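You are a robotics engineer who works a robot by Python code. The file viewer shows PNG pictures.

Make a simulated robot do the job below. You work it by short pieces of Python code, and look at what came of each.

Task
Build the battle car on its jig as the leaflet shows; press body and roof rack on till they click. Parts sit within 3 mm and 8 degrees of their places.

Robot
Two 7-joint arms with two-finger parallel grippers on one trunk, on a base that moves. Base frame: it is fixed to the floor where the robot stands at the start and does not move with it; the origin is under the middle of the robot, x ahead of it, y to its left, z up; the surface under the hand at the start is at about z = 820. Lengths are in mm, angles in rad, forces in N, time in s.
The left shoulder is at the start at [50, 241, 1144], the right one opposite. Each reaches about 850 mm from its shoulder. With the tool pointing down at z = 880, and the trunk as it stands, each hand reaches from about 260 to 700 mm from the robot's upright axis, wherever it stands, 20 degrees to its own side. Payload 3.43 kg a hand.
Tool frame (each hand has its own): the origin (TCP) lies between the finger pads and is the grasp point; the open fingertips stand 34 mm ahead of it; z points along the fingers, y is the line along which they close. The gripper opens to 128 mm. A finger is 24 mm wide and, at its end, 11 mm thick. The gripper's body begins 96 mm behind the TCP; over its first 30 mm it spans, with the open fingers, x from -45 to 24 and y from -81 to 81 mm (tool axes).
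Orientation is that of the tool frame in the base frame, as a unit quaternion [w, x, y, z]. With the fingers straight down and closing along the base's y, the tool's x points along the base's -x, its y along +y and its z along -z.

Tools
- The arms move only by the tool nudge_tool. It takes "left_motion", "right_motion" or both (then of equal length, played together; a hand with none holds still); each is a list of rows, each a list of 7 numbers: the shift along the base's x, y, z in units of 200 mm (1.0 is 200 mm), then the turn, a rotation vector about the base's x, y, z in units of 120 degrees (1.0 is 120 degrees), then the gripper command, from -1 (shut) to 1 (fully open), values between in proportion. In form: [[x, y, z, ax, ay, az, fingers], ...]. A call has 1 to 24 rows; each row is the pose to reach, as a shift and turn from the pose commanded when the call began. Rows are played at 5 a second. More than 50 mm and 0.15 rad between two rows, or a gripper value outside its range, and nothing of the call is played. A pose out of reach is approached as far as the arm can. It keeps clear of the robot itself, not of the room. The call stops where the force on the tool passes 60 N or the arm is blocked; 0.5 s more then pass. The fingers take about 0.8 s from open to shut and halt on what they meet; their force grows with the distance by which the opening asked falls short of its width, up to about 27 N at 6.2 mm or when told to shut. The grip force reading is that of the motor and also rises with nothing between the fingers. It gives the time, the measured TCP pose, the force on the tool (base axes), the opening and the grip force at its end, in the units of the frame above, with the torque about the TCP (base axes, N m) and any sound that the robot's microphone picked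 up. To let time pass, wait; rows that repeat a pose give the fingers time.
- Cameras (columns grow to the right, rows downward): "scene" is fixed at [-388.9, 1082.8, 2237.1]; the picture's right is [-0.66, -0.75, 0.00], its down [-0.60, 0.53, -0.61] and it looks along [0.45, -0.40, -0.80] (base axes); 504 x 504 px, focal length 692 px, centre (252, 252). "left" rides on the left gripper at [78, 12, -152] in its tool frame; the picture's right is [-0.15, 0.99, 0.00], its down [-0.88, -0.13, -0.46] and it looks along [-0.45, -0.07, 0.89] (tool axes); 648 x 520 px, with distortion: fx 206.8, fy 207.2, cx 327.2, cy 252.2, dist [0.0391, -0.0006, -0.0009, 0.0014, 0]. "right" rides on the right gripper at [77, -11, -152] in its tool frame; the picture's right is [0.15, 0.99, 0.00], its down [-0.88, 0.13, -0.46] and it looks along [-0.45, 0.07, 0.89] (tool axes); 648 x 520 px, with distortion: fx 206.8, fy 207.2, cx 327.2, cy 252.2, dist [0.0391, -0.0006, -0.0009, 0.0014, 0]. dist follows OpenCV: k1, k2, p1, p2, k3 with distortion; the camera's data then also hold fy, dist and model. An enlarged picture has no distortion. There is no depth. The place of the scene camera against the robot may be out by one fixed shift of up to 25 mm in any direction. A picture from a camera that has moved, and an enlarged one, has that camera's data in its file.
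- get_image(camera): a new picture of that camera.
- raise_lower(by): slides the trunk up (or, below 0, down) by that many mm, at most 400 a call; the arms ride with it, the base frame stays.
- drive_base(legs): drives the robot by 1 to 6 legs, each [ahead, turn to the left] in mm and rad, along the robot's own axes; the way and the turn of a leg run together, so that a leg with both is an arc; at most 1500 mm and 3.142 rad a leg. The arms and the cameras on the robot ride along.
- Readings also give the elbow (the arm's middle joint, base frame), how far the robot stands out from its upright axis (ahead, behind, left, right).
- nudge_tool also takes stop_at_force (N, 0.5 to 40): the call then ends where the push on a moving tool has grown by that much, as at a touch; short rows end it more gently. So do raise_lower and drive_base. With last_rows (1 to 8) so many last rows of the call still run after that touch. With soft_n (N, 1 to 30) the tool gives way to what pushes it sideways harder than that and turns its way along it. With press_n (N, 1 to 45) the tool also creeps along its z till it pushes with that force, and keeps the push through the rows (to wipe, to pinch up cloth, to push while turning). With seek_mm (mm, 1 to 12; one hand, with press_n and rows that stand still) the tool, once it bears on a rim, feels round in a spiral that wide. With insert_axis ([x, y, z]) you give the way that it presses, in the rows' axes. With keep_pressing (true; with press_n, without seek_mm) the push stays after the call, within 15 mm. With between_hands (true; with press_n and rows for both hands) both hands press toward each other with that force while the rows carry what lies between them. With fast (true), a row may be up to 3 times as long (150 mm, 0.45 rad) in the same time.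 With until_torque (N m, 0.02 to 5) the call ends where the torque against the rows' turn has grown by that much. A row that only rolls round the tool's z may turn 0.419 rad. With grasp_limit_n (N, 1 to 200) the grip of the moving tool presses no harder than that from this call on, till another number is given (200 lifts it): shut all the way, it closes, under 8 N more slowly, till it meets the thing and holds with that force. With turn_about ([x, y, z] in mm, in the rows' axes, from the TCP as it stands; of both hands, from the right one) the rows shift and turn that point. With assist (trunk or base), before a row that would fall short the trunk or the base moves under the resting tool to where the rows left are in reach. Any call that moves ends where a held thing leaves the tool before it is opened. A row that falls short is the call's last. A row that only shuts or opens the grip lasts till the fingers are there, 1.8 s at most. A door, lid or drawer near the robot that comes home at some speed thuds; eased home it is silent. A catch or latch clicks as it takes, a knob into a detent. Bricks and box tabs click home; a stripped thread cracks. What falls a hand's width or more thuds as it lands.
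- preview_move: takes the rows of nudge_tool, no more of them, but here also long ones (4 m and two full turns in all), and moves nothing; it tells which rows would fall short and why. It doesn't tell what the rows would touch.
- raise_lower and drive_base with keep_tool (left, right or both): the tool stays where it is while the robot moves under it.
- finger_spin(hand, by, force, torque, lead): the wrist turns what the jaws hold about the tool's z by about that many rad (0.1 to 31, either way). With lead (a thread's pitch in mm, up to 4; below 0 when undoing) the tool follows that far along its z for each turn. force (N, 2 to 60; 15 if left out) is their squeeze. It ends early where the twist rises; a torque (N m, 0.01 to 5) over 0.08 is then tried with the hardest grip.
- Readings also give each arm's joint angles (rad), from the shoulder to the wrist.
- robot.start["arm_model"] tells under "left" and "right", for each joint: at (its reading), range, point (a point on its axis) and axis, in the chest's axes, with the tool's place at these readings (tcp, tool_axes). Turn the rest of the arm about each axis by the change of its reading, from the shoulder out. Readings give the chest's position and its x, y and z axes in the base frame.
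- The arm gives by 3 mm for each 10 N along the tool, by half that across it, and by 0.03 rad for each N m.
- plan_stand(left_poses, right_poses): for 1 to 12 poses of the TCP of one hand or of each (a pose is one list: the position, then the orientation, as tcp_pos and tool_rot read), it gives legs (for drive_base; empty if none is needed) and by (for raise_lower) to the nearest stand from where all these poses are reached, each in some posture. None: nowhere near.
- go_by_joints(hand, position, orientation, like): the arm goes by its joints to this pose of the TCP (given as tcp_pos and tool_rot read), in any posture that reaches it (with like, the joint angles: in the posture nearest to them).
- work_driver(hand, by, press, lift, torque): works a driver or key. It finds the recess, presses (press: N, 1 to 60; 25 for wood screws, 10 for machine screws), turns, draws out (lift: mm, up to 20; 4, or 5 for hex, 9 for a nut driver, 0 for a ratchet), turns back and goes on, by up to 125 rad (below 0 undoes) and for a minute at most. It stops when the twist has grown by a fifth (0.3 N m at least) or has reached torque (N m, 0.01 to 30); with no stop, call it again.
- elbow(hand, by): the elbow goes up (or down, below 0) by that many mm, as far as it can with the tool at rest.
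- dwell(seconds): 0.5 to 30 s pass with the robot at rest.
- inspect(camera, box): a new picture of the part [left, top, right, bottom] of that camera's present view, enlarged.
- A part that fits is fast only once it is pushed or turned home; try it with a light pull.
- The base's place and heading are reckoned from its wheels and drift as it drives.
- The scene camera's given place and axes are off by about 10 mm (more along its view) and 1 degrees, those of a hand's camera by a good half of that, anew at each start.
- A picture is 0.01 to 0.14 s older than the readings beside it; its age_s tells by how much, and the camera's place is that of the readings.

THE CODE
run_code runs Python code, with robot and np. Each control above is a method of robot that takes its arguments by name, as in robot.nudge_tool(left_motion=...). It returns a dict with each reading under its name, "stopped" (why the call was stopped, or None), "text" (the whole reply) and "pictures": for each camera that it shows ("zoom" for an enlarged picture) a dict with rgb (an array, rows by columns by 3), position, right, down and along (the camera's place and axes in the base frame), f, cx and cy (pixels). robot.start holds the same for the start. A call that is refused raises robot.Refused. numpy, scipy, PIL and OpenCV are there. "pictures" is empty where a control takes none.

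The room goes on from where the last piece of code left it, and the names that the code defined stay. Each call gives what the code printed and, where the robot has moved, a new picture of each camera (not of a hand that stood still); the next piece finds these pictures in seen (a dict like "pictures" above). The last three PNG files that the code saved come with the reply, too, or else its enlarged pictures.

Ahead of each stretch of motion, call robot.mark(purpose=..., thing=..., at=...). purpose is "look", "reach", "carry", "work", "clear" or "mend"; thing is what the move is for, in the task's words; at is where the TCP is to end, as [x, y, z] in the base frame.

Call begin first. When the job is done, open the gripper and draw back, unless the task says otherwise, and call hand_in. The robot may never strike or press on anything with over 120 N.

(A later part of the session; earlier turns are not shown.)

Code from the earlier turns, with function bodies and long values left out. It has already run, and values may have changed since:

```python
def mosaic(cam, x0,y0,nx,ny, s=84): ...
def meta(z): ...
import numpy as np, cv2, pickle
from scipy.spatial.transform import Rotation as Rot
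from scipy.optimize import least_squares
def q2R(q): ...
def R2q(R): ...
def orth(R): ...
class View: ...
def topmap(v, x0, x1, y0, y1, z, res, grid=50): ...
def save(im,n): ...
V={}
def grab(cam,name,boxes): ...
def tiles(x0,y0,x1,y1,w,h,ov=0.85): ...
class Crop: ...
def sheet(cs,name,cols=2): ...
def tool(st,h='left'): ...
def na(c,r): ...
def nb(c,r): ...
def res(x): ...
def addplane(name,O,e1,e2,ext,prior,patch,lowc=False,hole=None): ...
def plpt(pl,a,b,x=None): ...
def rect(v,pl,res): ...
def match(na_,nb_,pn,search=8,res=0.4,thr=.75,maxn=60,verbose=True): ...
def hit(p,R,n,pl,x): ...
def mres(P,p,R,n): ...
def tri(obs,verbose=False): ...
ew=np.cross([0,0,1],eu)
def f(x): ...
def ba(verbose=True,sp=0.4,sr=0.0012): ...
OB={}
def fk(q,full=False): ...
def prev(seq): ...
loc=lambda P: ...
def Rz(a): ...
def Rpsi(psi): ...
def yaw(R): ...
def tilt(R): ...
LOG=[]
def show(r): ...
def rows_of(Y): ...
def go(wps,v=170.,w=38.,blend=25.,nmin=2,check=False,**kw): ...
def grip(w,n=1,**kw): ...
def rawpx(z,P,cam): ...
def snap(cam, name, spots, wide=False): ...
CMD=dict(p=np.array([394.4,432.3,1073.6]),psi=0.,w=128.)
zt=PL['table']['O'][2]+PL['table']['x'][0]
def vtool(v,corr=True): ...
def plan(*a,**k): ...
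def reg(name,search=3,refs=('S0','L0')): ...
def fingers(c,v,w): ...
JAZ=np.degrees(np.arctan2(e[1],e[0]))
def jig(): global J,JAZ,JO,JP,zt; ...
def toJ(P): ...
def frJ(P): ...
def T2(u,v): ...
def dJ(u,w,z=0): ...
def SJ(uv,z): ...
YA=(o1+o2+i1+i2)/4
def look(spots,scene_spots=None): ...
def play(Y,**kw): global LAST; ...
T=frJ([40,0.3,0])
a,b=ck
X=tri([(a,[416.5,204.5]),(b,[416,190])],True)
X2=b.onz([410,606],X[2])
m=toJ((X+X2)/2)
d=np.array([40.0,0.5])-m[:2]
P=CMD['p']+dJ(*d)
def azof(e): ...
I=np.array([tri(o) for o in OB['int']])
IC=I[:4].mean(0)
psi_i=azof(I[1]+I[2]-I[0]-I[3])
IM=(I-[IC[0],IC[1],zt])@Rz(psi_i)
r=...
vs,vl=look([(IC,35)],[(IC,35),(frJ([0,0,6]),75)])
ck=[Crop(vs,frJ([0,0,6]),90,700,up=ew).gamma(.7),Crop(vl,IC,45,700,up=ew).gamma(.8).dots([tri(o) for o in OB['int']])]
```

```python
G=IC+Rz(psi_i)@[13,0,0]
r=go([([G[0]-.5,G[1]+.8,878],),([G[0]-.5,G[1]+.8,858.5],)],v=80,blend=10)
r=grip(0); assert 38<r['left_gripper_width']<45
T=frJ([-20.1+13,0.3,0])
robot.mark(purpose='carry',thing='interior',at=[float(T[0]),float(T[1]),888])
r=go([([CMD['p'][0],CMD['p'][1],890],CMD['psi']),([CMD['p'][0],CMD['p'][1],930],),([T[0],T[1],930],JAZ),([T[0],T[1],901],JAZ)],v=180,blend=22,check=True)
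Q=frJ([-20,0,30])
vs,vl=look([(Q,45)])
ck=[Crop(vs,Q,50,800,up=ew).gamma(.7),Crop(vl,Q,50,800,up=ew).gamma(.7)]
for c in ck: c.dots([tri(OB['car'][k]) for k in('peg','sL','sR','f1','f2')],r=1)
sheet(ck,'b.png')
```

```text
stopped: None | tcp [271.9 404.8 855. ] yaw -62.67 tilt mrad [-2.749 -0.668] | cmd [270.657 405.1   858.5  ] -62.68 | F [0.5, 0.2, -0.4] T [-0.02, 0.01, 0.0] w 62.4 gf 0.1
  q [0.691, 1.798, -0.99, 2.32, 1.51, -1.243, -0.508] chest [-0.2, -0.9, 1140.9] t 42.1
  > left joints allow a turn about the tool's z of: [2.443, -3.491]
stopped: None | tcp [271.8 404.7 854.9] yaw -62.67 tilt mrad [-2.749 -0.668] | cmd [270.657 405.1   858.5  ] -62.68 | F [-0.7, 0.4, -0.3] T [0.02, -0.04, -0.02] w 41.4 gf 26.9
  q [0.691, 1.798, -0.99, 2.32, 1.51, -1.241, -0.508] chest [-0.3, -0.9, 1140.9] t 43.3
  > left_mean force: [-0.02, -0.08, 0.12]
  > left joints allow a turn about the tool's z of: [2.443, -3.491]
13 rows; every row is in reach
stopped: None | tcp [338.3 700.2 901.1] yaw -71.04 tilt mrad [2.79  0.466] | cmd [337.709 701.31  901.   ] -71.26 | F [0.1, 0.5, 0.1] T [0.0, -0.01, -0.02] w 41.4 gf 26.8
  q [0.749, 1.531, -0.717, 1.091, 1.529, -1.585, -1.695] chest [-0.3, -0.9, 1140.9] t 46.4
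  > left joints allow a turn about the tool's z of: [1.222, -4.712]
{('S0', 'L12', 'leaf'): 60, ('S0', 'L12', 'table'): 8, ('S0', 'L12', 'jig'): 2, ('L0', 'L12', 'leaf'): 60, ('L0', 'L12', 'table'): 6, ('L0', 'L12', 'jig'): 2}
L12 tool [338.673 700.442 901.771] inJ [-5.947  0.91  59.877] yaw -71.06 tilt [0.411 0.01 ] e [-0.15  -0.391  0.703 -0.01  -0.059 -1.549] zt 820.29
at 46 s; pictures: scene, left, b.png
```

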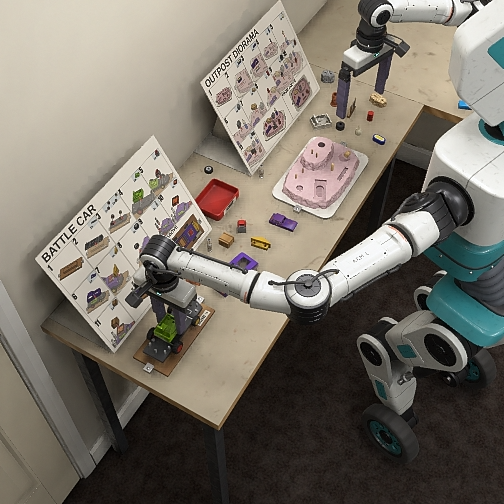

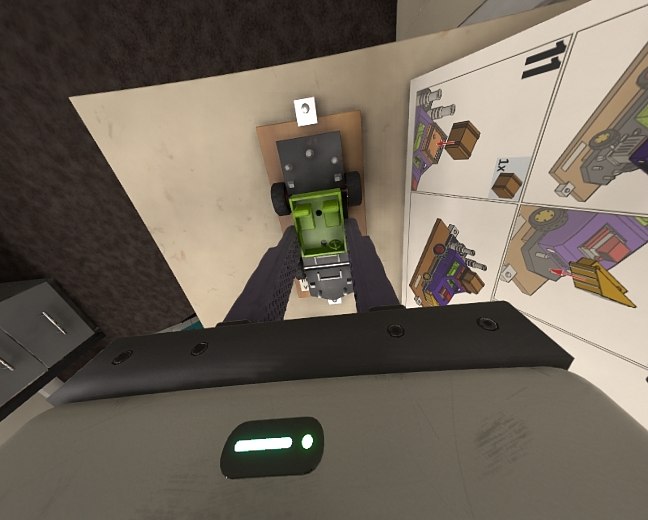

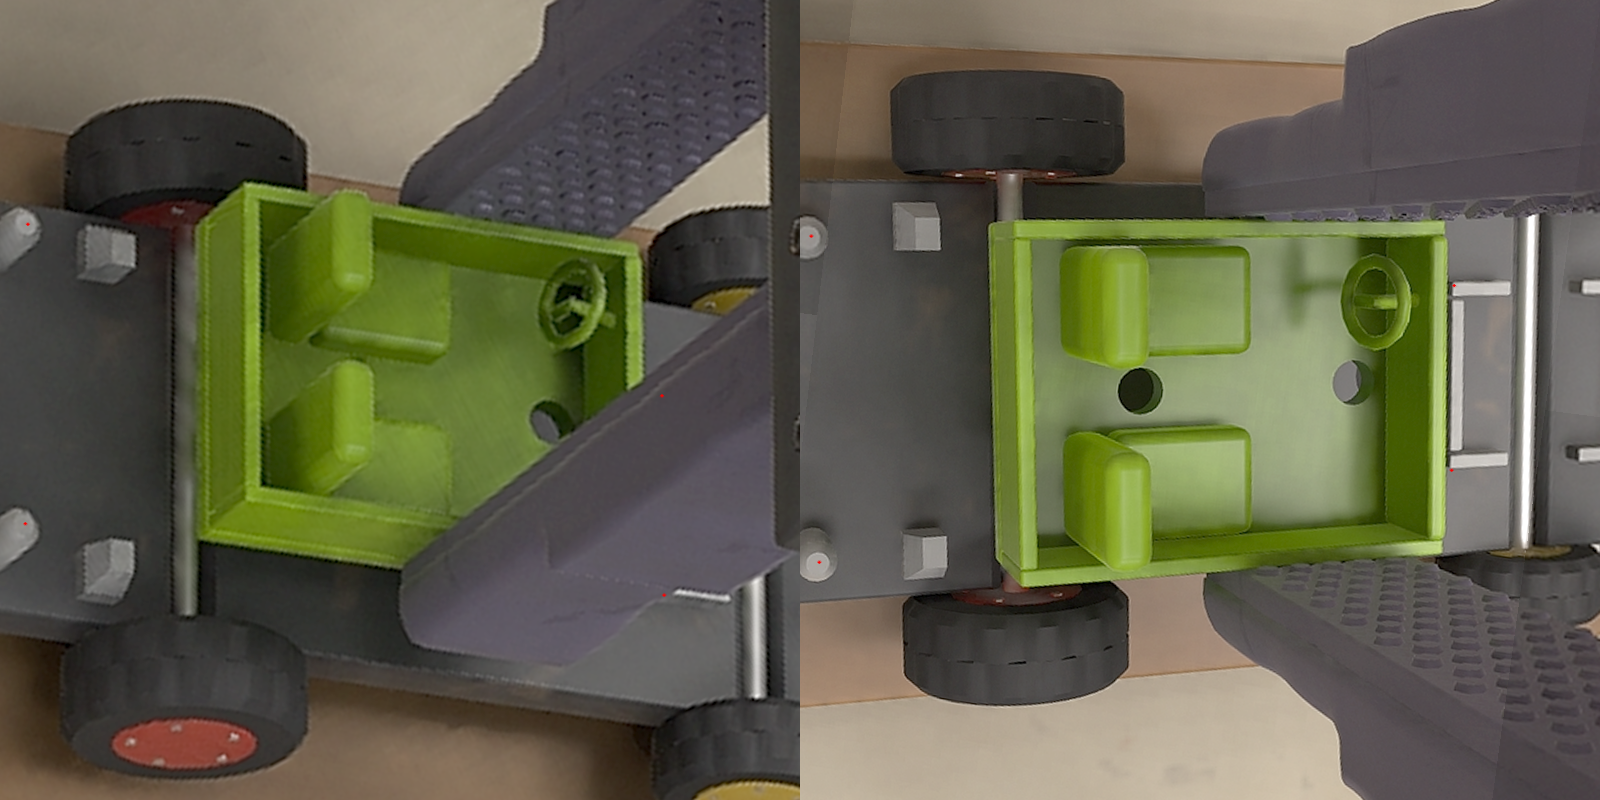

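```python
def fit(obs,x0,tiltsd=3.):
    # obs: (model point, crop, uv); pose in the jig frame: u,w,z, roll,pitch,yaw (deg)
    def res(x):
        R=Rot.from_euler('xyz',x[3:],degrees=True).as_matrix()
        return np.concatenate([mres(frJ(R@np.asarray(m,float)+x[:3])[None],*c.v.pose(),c.n(uv)[None])[0] for m,c,uv in obs]+[x[3:5]/tiltsd*.15,[(x[5]-x0[5])*1e-3]])
    s=least_squares(res,np.array(x0,float)); print('pose',s.x,'rms %.2f max %.2f'%(np.sqrt((s.fun[:-3]**2).mean()),np.abs(s.fun[:-3]).max())); return s.x
a,b=ck
x=fit([(IM[0],a,[243,182]),(IM[1],a,[639,243]),(IM[3],a,[246,502]),(IM[0],b,[216,222]),(IM[1],b,[646,223]),(IM[2],b,[642,554]),(IM[3],b,[221,587]),(IM[4],b,[553,382]),(IM[5],b,[339.5,391.5]),(IM[4],a,[551,423])],[-20,0,25,0,0,0])
d=np.array([-20.1,0.3])-x[:2]; assert np.abs(d).max()<4 and abs(x[5])<2
P=CMD['p']+dJ(*d)
r=go([(P+[0,0,-4],CMD['psi']-x[5]),(P+[0,0,-(x[2]-8.3+2)],)],v=18,blend=2,stop_at_force=5)
Q=frJ([-20,0,15])
vs,vl=look([(Q,40)])
ck=[Crop(vs,Q,45,700,up=ew).gamma(.7),Crop(vl,Q,45,700,up=ew).gamma(.7)]
for c in ck: c.dots(frJ(IM+[-20.1,.3,8.3]),r=1.5)
sheet(ck,'b.png')
```

```text
pose [-17.917   1.04   23.342   0.061   0.012   0.52 ] rms 0.14 max 0.37
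stopped: stopped in row 7 (left hand): the force on the tool changed by as much as was asked; the commanded pose now lies on the row's line, as far along as the tool got | tcp [337.3 701.9 886.1] yaw -71.61 tilt mrad [0. 0.] | cmd [336.306 703.139 886.101] -71.78 | F [0.4, 0.1, 0.7] T [0.0, 0.03, 0.0] w 41.4 gf 27.0
  q [0.716, 1.532, -0.737, 1.084, 1.553, -1.539, -1.709] chest [-0.3, -1.0, 1140.8] t 48.5
  > left joints allow a turn about the tool's z of: [1.222, -4.712]
  > stopped in row 7 (left hand): the force on the tool changed by as much as was asked; the commanded pose now lies on the row's line, as far along as the tool got
{('S0', 'L13', 'leaf'): 53, ('S0', 'L13', 'table'): 8, ('S0', 'L13', 'jig'): 1, ('L0', 'L13', 'leaf'): 53, ('L0', 'L13', 'table'): 5, ('L0', 'L13', 'jig'): 1}
L13 tool [336.63  702.11  886.726] inJ [-8.158 -0.533 44.876] yaw -71.59 tilt [0.087 0.667] e [-0.284 -0.449 -0.058 -0.2    1.136  0.564] zt 820.25
at 49 s; pictures: scene, left, b.png
```

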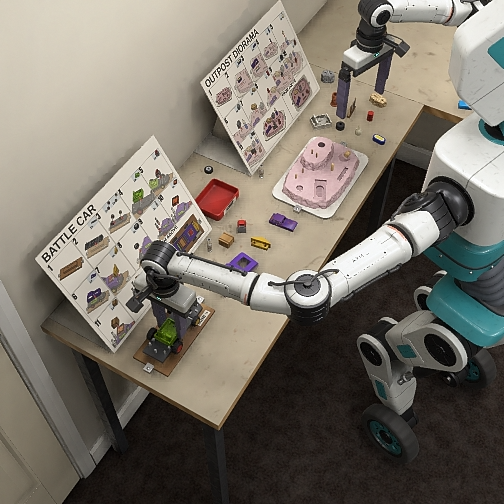

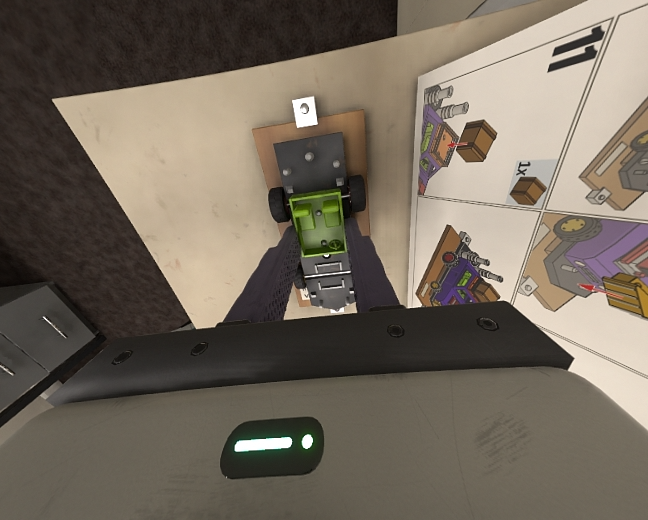

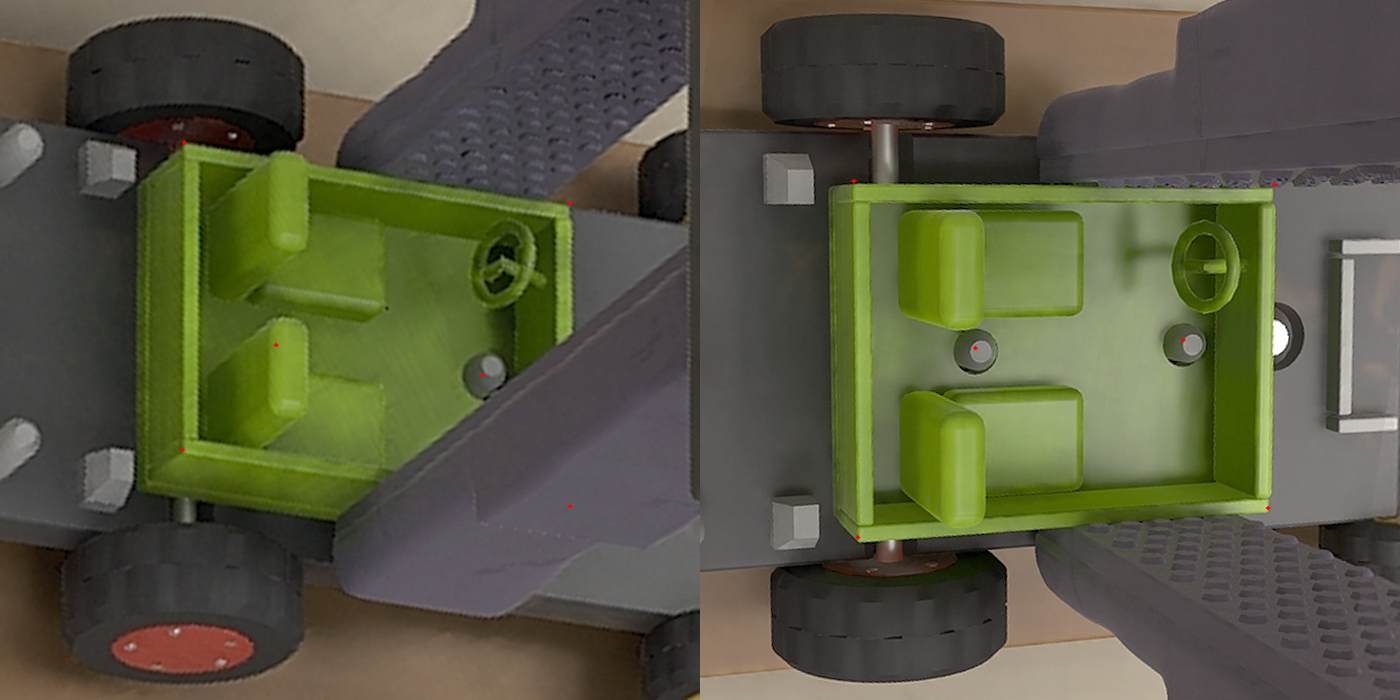

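```python
E=np.array([tri(o) for o in OB['eng']]); EC=E[2:].mean(0); az_e=azof(E[3]+E[4]-E[2]-E[5]); EM=(E-[EC[0],EC[1],zt])@Rz(az_e); print(EC,az_e,EM)
robot.mark(purpose='clear',thing='interior',at=[336.3,703.1,935])
r=grip(53)
robot.mark(purpose='reach',thing='engine',at=[float(EC[0]),float(EC[1]),863])
r=go([([CMD['p'][0],CMD['p'][1],915],CMD['psi'],53),([CMD['p'][0],CMD['p'][1],940],),([EC[0],EC[1],940],az_e-180,37),([EC[0],EC[1],900],az_e-180,37)],v=190,blend=22,check=True)
vs,vl=look([(EC,25)],[(EC,25),(frJ([0,0,6]),75)])
ck=[Crop(vs,frJ([0,0,6]),90,700,up=ew).gamma(.7),Crop(vl,EC,35,700,up=ew).gamma(.8).dots([tri(o) for o in OB['eng']],r=1.5)]
ck[0].dots([tri(o) for o in OB['car'].values()],r=1)
sheet(ck,'b.png')
```

```text
[474.684 374.705 840.863] 139.27793493512164 [[ 12.253  10.851   0.037]
 [ 12.475 -10.754  -0.233]
 [-12.846  10.794  20.512]
 [ 12.208  10.674  20.354]
 [ 13.11  -10.674  20.87 ]
 [-12.472 -10.794  20.734]]
stopped: None | tcp [338.3 703.8 885.7] yaw -71.61 tilt mrad [0. 0.] | cmd [336.306 703.139 886.101] -71.78 | F [0.0, -0.1, 0.5] T [0.0, 0.04, 0.03] w 53.1 gf 0.0
  q [0.721, 1.527, -0.733, 1.077, 1.546, -1.545, -1.712] chest [-0.3, -0.9, 1140.8] t 49.3
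  > left_mean force: [-0.2, 0.07, 0.26]
  > left joints allow a turn about the tool's z of: [1.222, -4.712]
14 rows; every row is in reach
stopped: None | tcp [475.7 375.1 900. ] yaw -40.71 tilt mrad [-4.444 -0.484] | cmd [474.684 374.705 900.   ] -40.72 | F [-0.1, 0.4, 0.1] T [0.0, 0.0, -0.02] w 37.6 gf 0.1
  q [1.1, 1.035, -0.946, 1.637, 1.349, -1.791, -0.206] chest [-0.3, -0.9, 1141.2] t 52.5
  > left joints allow a turn about the tool's z of: [2.793, -3.142]
{('S0', 'L14', 'leaf'): 41, ('S0', 'L14', 'table'): 12, ('L0', 'L14', 'leaf'): 33, ('L0', 'L14', 'table'): 29}
L14 tool [474.398 374.383 900.656] inJ [346.359  24.73   58.693] yaw -40.72 tilt [-3.673  0.063] e [ 0.594 -0.791 -0.161  0.95  -0.959  0.219] zt 820.37
at 53 s; pictures: scene, left, b.png
```

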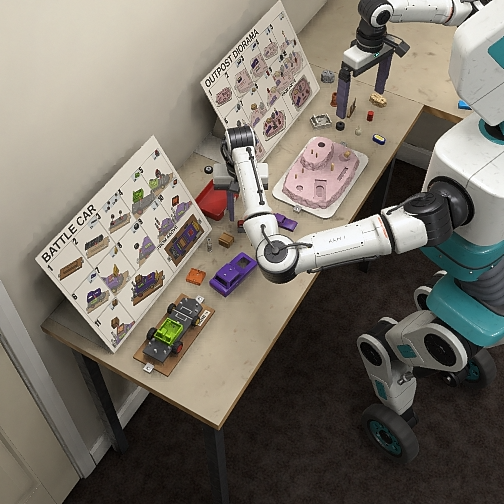

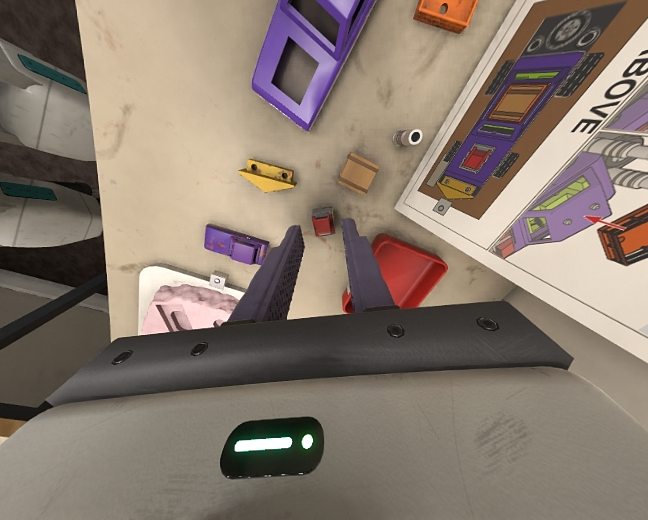

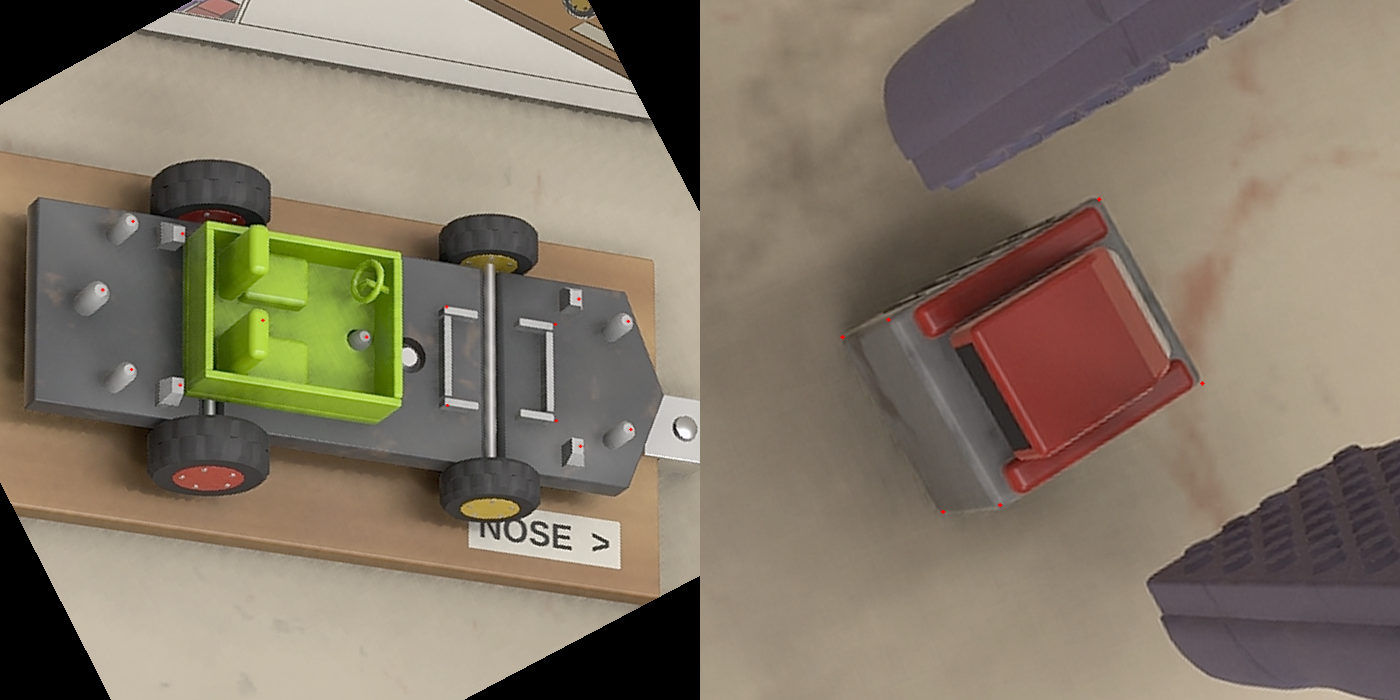

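```python
OB['eng_ref']=ck[1]
r=go([([EC[0],EC[1],863.5],)],v=80)
r=grip(0); assert 18<r['left_gripper_width']<25
T=frJ([39.5,0.2,0])
robot.mark(purpose='carry',thing='engine',at=[float(T[0]),float(T[1]),893])
r=go([([CMD['p'][0],CMD['p'][1],885],CMD['psi']),([CMD['p'][0],CMD['p'][1],940],),([T[0],T[1],940],),([T[0],T[1],918],JAZ+180),([T[0],T[1],904],JAZ+180)],v=170,w=42,blend=22,check=True)
Q=frJ([39.5,0,25])
vs,vl=look([(Q,35)])
ck=[Crop(vs,Q,35,800,up=ew).gamma(.6),Crop(vl,Q,35,800,up=ew).gamma(.7)]
for c in ck: c.dots([tri(OB['car'][k]) for k in('rL','rR','f3','f4','f1','f2')],r=1.5)
sheet(ck,'b.png')
```

```text
stopped: None | tcp [477.1 374.5 862. ] yaw -40.86 tilt mrad [-6.321  0.22 ] | cmd [474.684 374.705 863.5  ] -40.72 | F [0.1, -0.3, -0.5] T [0.01, -0.01, 0.02] w 37.6 gf 0.0
  q [1.033, 1.028, -0.965, 1.618, 1.311, -1.709, -0.222] chest [-0.3, -0.9, 1141.2] t 54.0
  > left joints allow a turn about the tool's z of: [2.793, -3.316]
stopped: None | tcp [477.  374.6 861.9] yaw -40.86 tilt mrad [-6.321  0.22 ] | cmd [474.684 374.705 863.5  ] -40.72 | F [-0.4, -0.1, 0.3] T [0.0, -0.02, 0.03] w 20.9 gf 26.8
  q [1.031, 1.028, -0.965, 1.618, 1.311, -1.709, -0.222] chest [-0.3, -0.9, 1141.2] t 54.5
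  > left_mean force: [0.36, 0.11, 0.36]
  > left joints allow a turn about the tool's z of: [2.793, -3.316]
21 rows; every row is in reach
stopped: None | tcp [355.6 659.6 904.5] yaw 108.71 tilt mrad [1.165 1.625] | cmd [352.565 657.086 904.   ] 108.74 | F [-1.1, 0.2, 0.4] T [-0.02, 0.01, 0.0] w 20.9 gf 26.6
  q [0.817, 1.552, -0.803, 1.258, 1.55, -1.581, 1.599] chest [-0.2, -0.8, 1141.2] t 59.0
  > left joints allow a turn about the tool's z of: [4.538, -1.396]
{('S0', 'L15', 'leaf'): 59, ('S0', 'L15', 'table'): 7, ('S0', 'L15', 'jig'): 6, ('L0', 'L15', 'leaf'): 50, ('L0', 'L15', 'table'): 14, ('L0', 'L15', 'jig'): 7}
L15 tool [354.572 659.826 905.624] inJ [37.813  3.056 63.542] yaw 108.67 tilt [3.276 1.738] e [ 0.296 -0.365  0.546  0.253 -0.081  0.387] zt 820.49
at 59 s; pictures: scene, left, b.png
```

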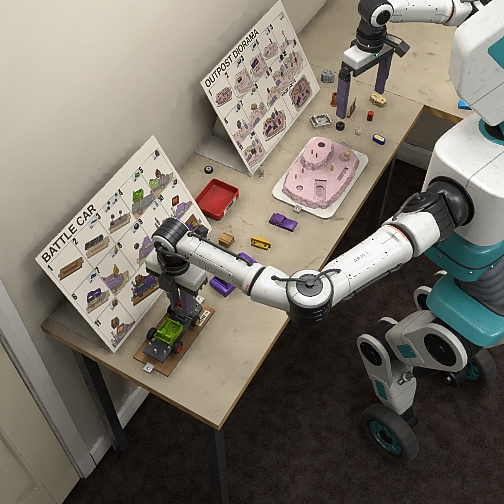

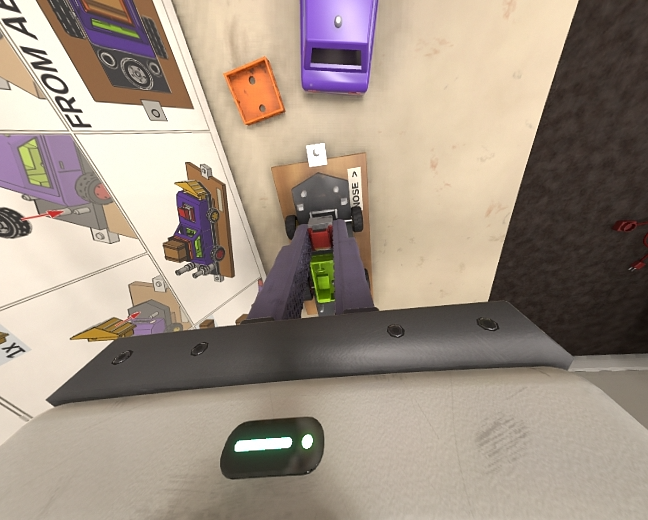

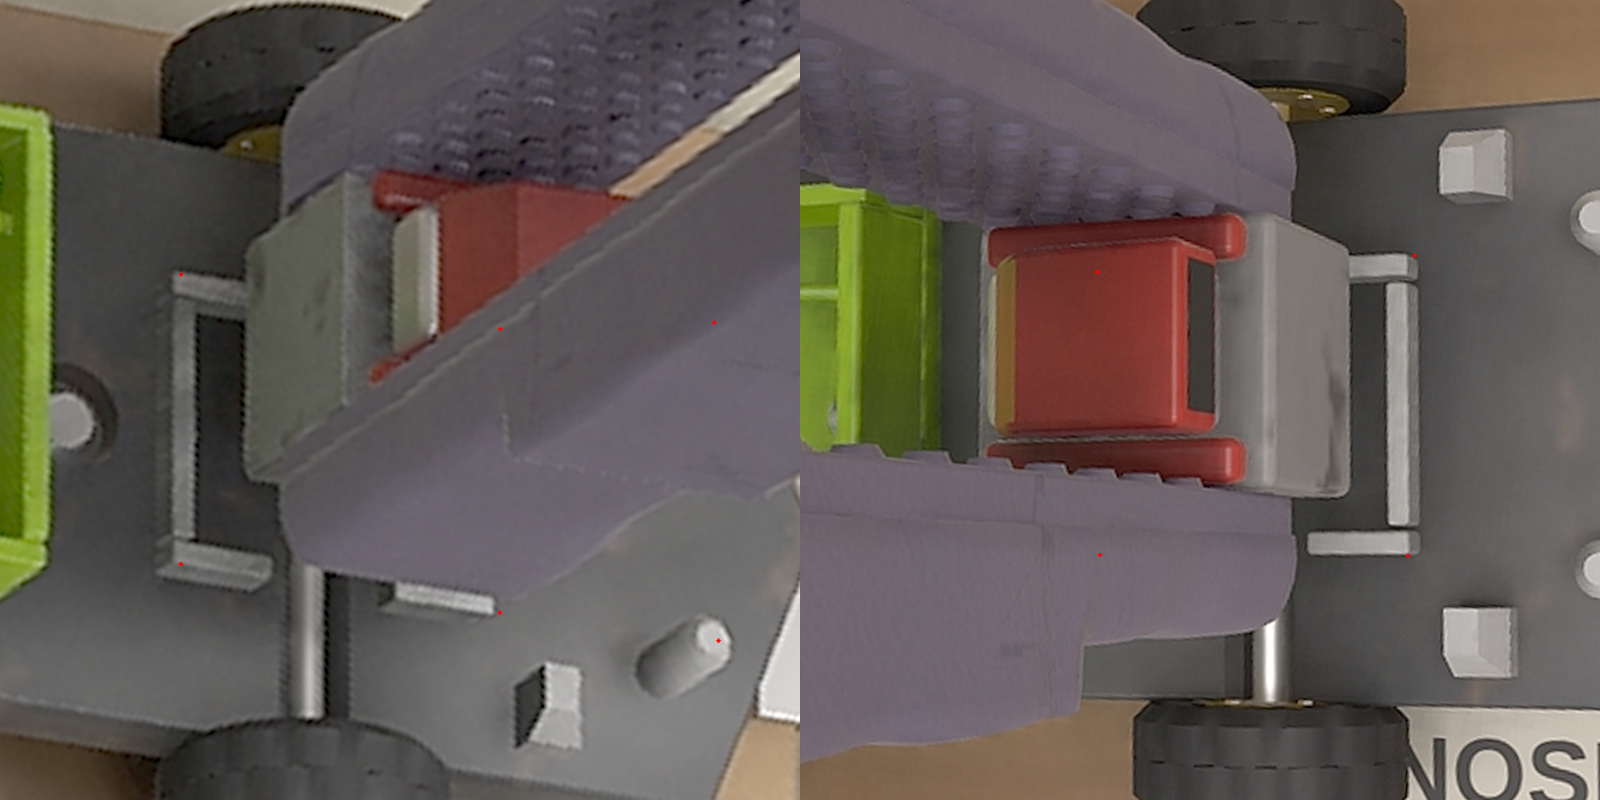

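```python
a,b=ck
hl,hw,hh=12.5,10.6,20.4
eo=[([hl,hw,hh],[474,211]),([hl,hw,0],[549,248]),([hl,-hw,0],[551,497]),([-hl,hw,hh],[178,229])]
x=fit([([-hl,hw,hh],a,[345,168]),([-hl,hw,0],a,[246,241]),([-hl,-hw,0],a,[245,477])]+[(m,b,uv) for m,uv in eo],[39,3,20,0,0,0],1.)
fr=np.r_[toJ(a.onz([[174,269],[174,564]],JO[2]+12.3)),toJ(b.onz([[617,253],[619,555]],JO[2]+12.3))]; print(fr,fr.mean(0))
def held(x,v):
    # part pose (jig frame) -> pose in the hand camera's frame
    p,R=v.pose(); return R.T@(frJ(x[:3])-p), R.T@Rz(JAZ)@Rot.from_euler('xyz',x[3:],degrees=True).as_matrix()
def now(H,v):
    p,R=v.pose(); return np.r_[toJ(p+R@H[0]),Rot.from_matrix(Rz(JAZ).T@R@H[1]).as_euler('xyz',degrees=True)]
H=held(x,vl); TG=fr.mean(0)[:2]
d=TG-x[:2]; assert np.abs(d).max()<5 and abs(x[5])<2
P=CMD['p']+dJ(*d)
r=go([(P+[0,0,-(x[2]-14.3)],)],v=18,stop_at_force=4)
vs,vl=look([(Q,25)])
x=now(H,vl); print(x)
```

```text
pose [39.381  2.923 20.791 -0.241 -0.407 -0.561] rms 0.37 max 0.65
[[ 23.753  13.997  12.3  ]
 [ 23.895 -13.593  12.3  ]
 [ 55.996  13.866  12.3  ]
 [ 55.997 -13.419  12.3  ]] [39.91   0.213 12.3  ]
stopped: None | tcp [350.3 655.9 896.3] yaw 108.64 tilt mrad [2.792 0.458] | cmd [350.168 655.714 897.509] 108.74 | F [-0.5, -0.2, -0.3] T [0.05, -0.01, -0.01] w 20.9 gf 27.2
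  q [0.792, 1.576, -0.824, 1.29, 1.58, -1.541, 1.611] chest [-0.3, -0.9, 1141.2] t 60.1
  > left joints allow a turn about the tool's z of: [4.538, -1.396]
{('S0', 'L16', 'leaf'): 53, ('S0', 'L16', 'table'): 7, ('S0', 'L16', 'jig'): 6, ('L0', 'L16', 'leaf'): 50, ('L0', 'L16', 'table'): 14, ('L0', 'L16', 'jig'): 7}
L16 tool [350.584 656.436 898.386] inJ [39.654 -1.723 56.4  ] yaw 108.61 tilt [4.416 1.655] e [ 0.218  0.358 -0.679  1.338  0.492 -0.647] zt 820.40
[41.09  -1.753 13.5   -0.217 -0.337 -0.621]
at 60 s; pictures: scene, left, 501_zoom.png, 502_zoom.png, 504_zoom.png
```

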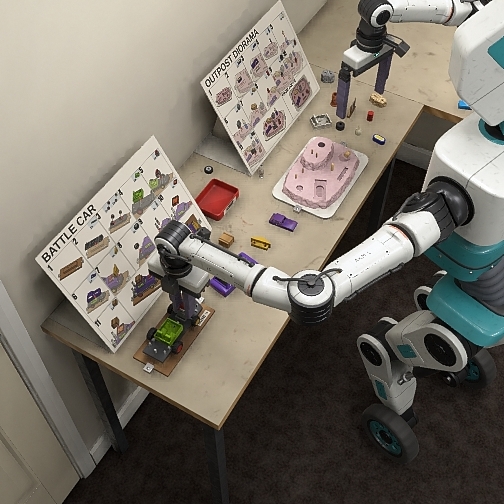

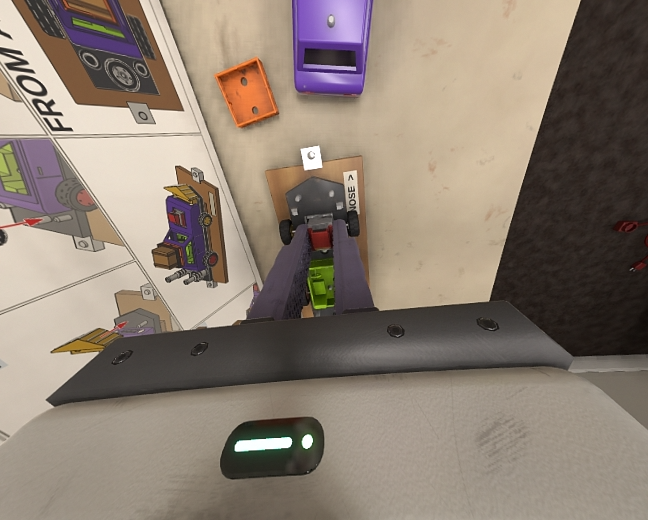

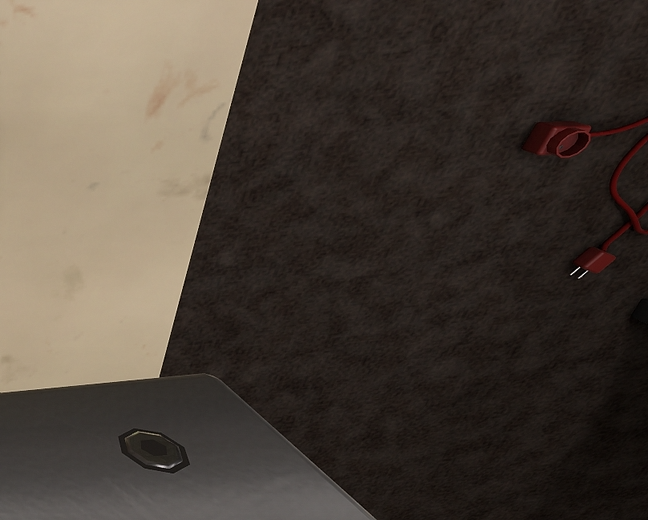

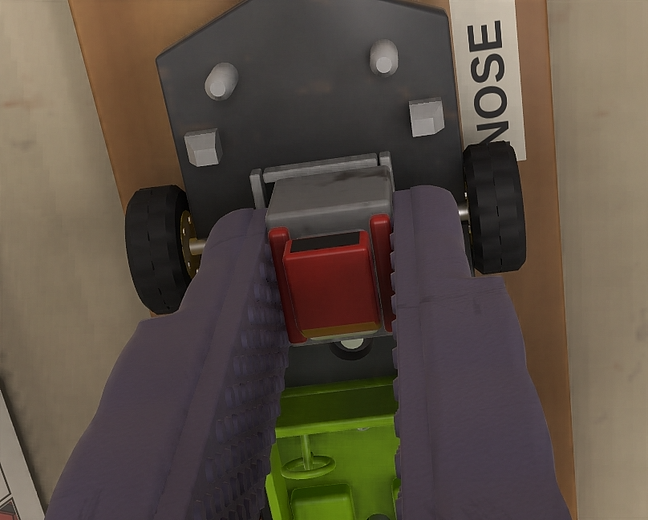

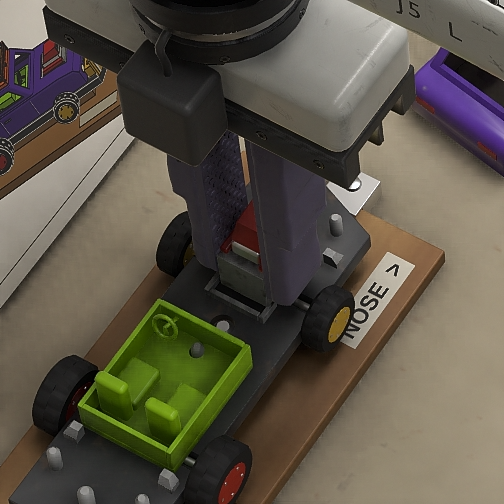

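```python
d=(TG-x[:2])*0.75
P=CMD['p']+dJ(*d)
Y=[list(P)+[CMD['psi']+.4,0]]+[list(P+[0,0,-z])+[CMD['psi']+.4,0] for z in(.6,2,3.6,5.2,7)]
r=play(Y,stop_at_force=4)
vs,vl=look([(Q,25)])
x=now(H,vl); print(x)
Q=frJ([39.5,0,15])
ck=[Crop(vs,Q,35,600,up=ew).gamma(.6),Crop(vl,Q,35,600,up=ew).gamma(.7)]
sheet(ck,'b.png')
```

```text
stopped: stopped in row 6 (left hand): the force on the tool changed by as much as was asked; the commanded pose now lies on the row's line, as far along as the tool got | tcp [352.1 656.7 892.3] yaw 109.12 tilt mrad [3.948 2.099] | cmd [351.28  657.026 892.298] 109.14 | F [0.7, 0.5, 0.8] T [0.01, -0.01, 0.0] w 20.9 gf 26.2
  q [0.789, 1.562, -0.824, 1.272, 1.571, -1.536, 1.613] chest [-0.3, -1.0, 1141.2] t 62.0
  > left joints allow a turn about the tool's z of: [4.538, -1.396]
  > stopped in row 6 (left hand): the force on the tool changed by as much as was asked; the commanded pose now lies on the row's line, as far along as the tool got
{('S0', 'L17', 'leaf'): 49, ('S0', 'L17', 'table'): 7, ('S0', 'L17', 'jig'): 7, ('L0', 'L17', 'leaf'): 41, ('L0', 'L17', 'table'): 12, ('L0', 'L17', 'jig'): 7}
L17 tool [352.869 658.354 893.319] inJ [38.676  0.865 51.167] yaw 109.11 tilt [3.423 1.757] e [-0.814 -0.854  0.028 -0.698  0.32  -0.7  ] zt 820.56
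[40.249  0.644  8.437 -0.24  -0.391 -0.128]
at 62 s; pictures: scene, left, b.png
```

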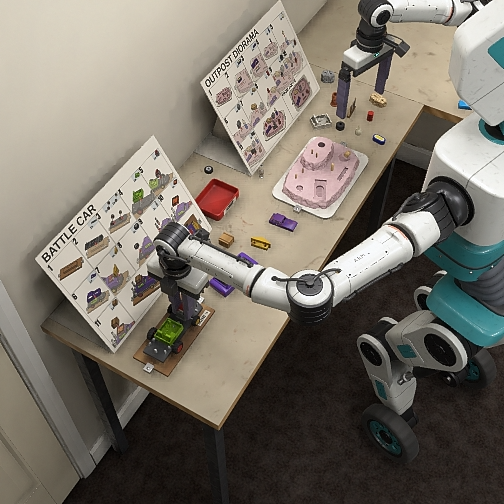

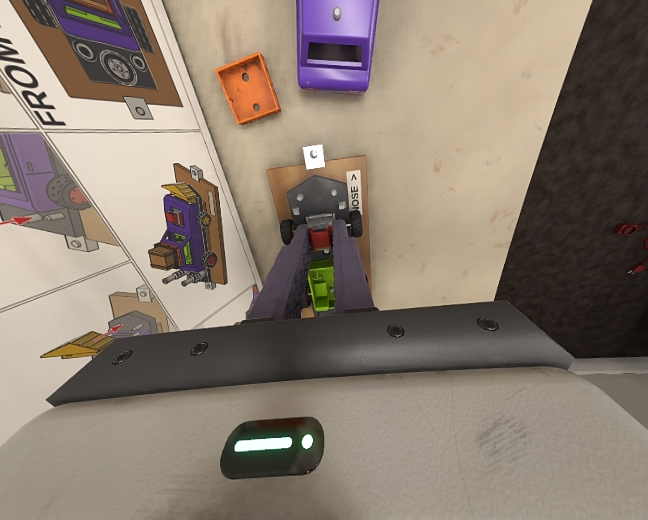

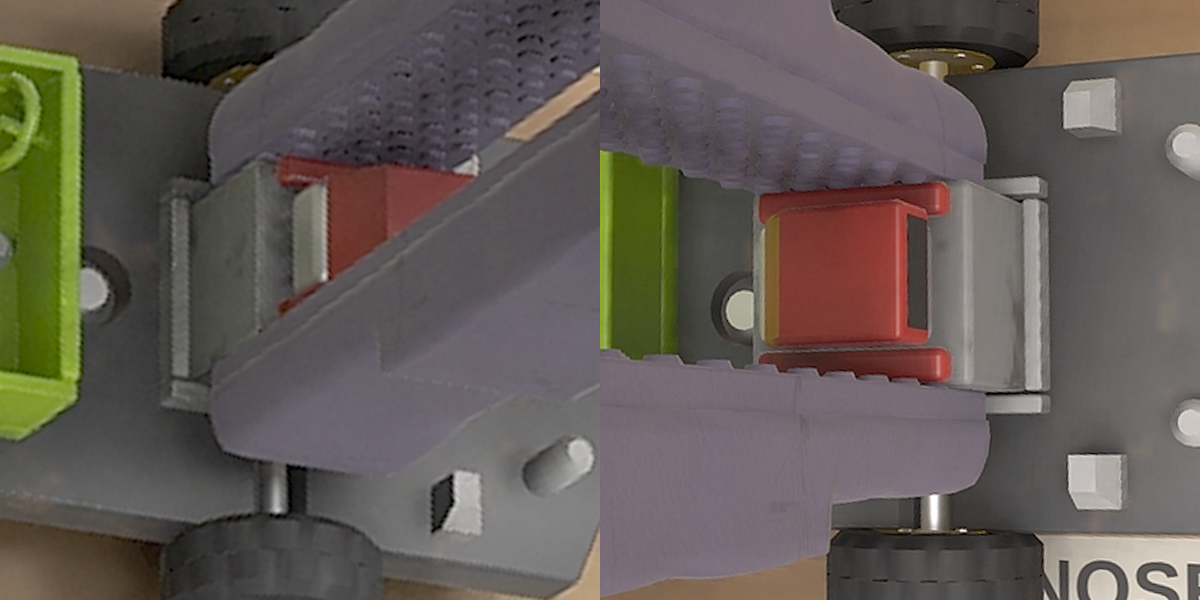

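```python
Bd=np.array([tri(o) for o in OB['body']]); hood=Bd[2:].mean(0); az_b=azof(hood-Bd[:2].mean(0))
BO=np.r_[hood[:2],zt]-Rz(az_b)@[35,0,0]; BM=(Bd-BO)@Rz(az_b); print(BO,az_b,BM)
G=BO+Rz(az_b)@[-2,0,0]
robot.mark(purpose='clear',thing='engine',at=[351.3,657,940])
r=grip(30)
robot.mark(purpose='reach',thing='body',at=[float(G[0]),float(G[1]),860])
r=go([([CMD['p'][0],CMD['p'][1],920],CMD['psi'],30),([CMD['p'][0],CMD['p'][1],945],),([G[0],G[1],945],az_b+180,72),([G[0],G[1],903],az_b+180,72)],v=150,blend=22,check=True)
vs,vl=look([(BO+[0,0,20],65)],[(BO+[0,0,20],45),(frJ([0,0,6]),75)])
cc=Crop(vs,frJ([0,0,7]),95,1500,up=ew).gamma(.6).dots([tri(o) for o in OB['car'].values()],r=1.5); save(cc.im[330:1170],'a.png')
def frB(P): return np.asarray(P,float)@Rz(az_b).T+BO
ck=[Crop(v,BO+[0,0,15],75,900,up=Rz(az_b)@[0,1,0]).gamma(.8) for v in(V['S0'],vl,V['L0'],V['L8'])]
for c in ck: c.dots(Bd,r=1.5).line(frB([[-62,-26.5,0],[62,-26.5,0],[62,26.5,0],[-62,26.5,0]]),closed=True)
sheet([c.im[180:720] for c in ck],'b.png')
```

```text
[374.008 486.215 820.562] -81.9497799334489 [[-31.987  -0.007  42.63 ]
 [-11.895   0.007  42.798]
 [ 20.253  12.585  22.201]
 [ 49.824  12.782  20.869]
 [ 49.787 -12.69   20.577]
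 [ 20.137 -12.676  21.734]]
stopped: None | tcp [352.1 656.6 892.3] yaw 109.12 tilt mrad [3.948 2.099] | cmd [351.28  657.026 892.298] 109.14 | F [0.4, -0.4, 0.3] T [0.03, -0.01, 0.0] w 30.2 gf 0.0
  q [0.789, 1.562, -0.824, 1.272, 1.573, -1.536, 1.613] chest [-0.3, -0.9, 1141.2] t 62.8
  > left_mean force: [-0.14, 0.0, 0.3]
  > left joints allow a turn about the tool's z of: [4.538, -1.396]
11 rows; every row is in reach
stopped: None | tcp [374.2 488.4 902.9] yaw 98.03 tilt mrad [1.312 1.509] | cmd [373.728 488.195 903.   ] 98.05 | F [-0.6, -1.1, 0.3] T [0.0, -0.01, -0.01] w 71.7 gf 0.0
  q [0.784, 1.522, -0.761, 1.812, 1.543, -1.606, 1.986] chest [-0.3, -0.9, 1141.2] t 65.3
  > left joints allow a turn about the tool's z of: [4.887, -0.873]
{('S0', 'L18', 'leaf'): 46, ('S0', 'L18', 'table'): 9, ('S0', 'L18', 'jig'): 4, ('L0', 'L18', 'leaf'): 40, ('L0', 'L18', 'table'): 22, ('L0', 'L18', 'jig'): 4}
L18 tool [374.198 489.415 904.852] inJ [205.466 -33.297  62.774] yaw 98.03 tilt [2.388 3.655] e [-0.896  0.165  0.366 -0.349  0.077 -0.807] zt 820.48
at 65 s; pictures: scene, left, a.png, b.png
```

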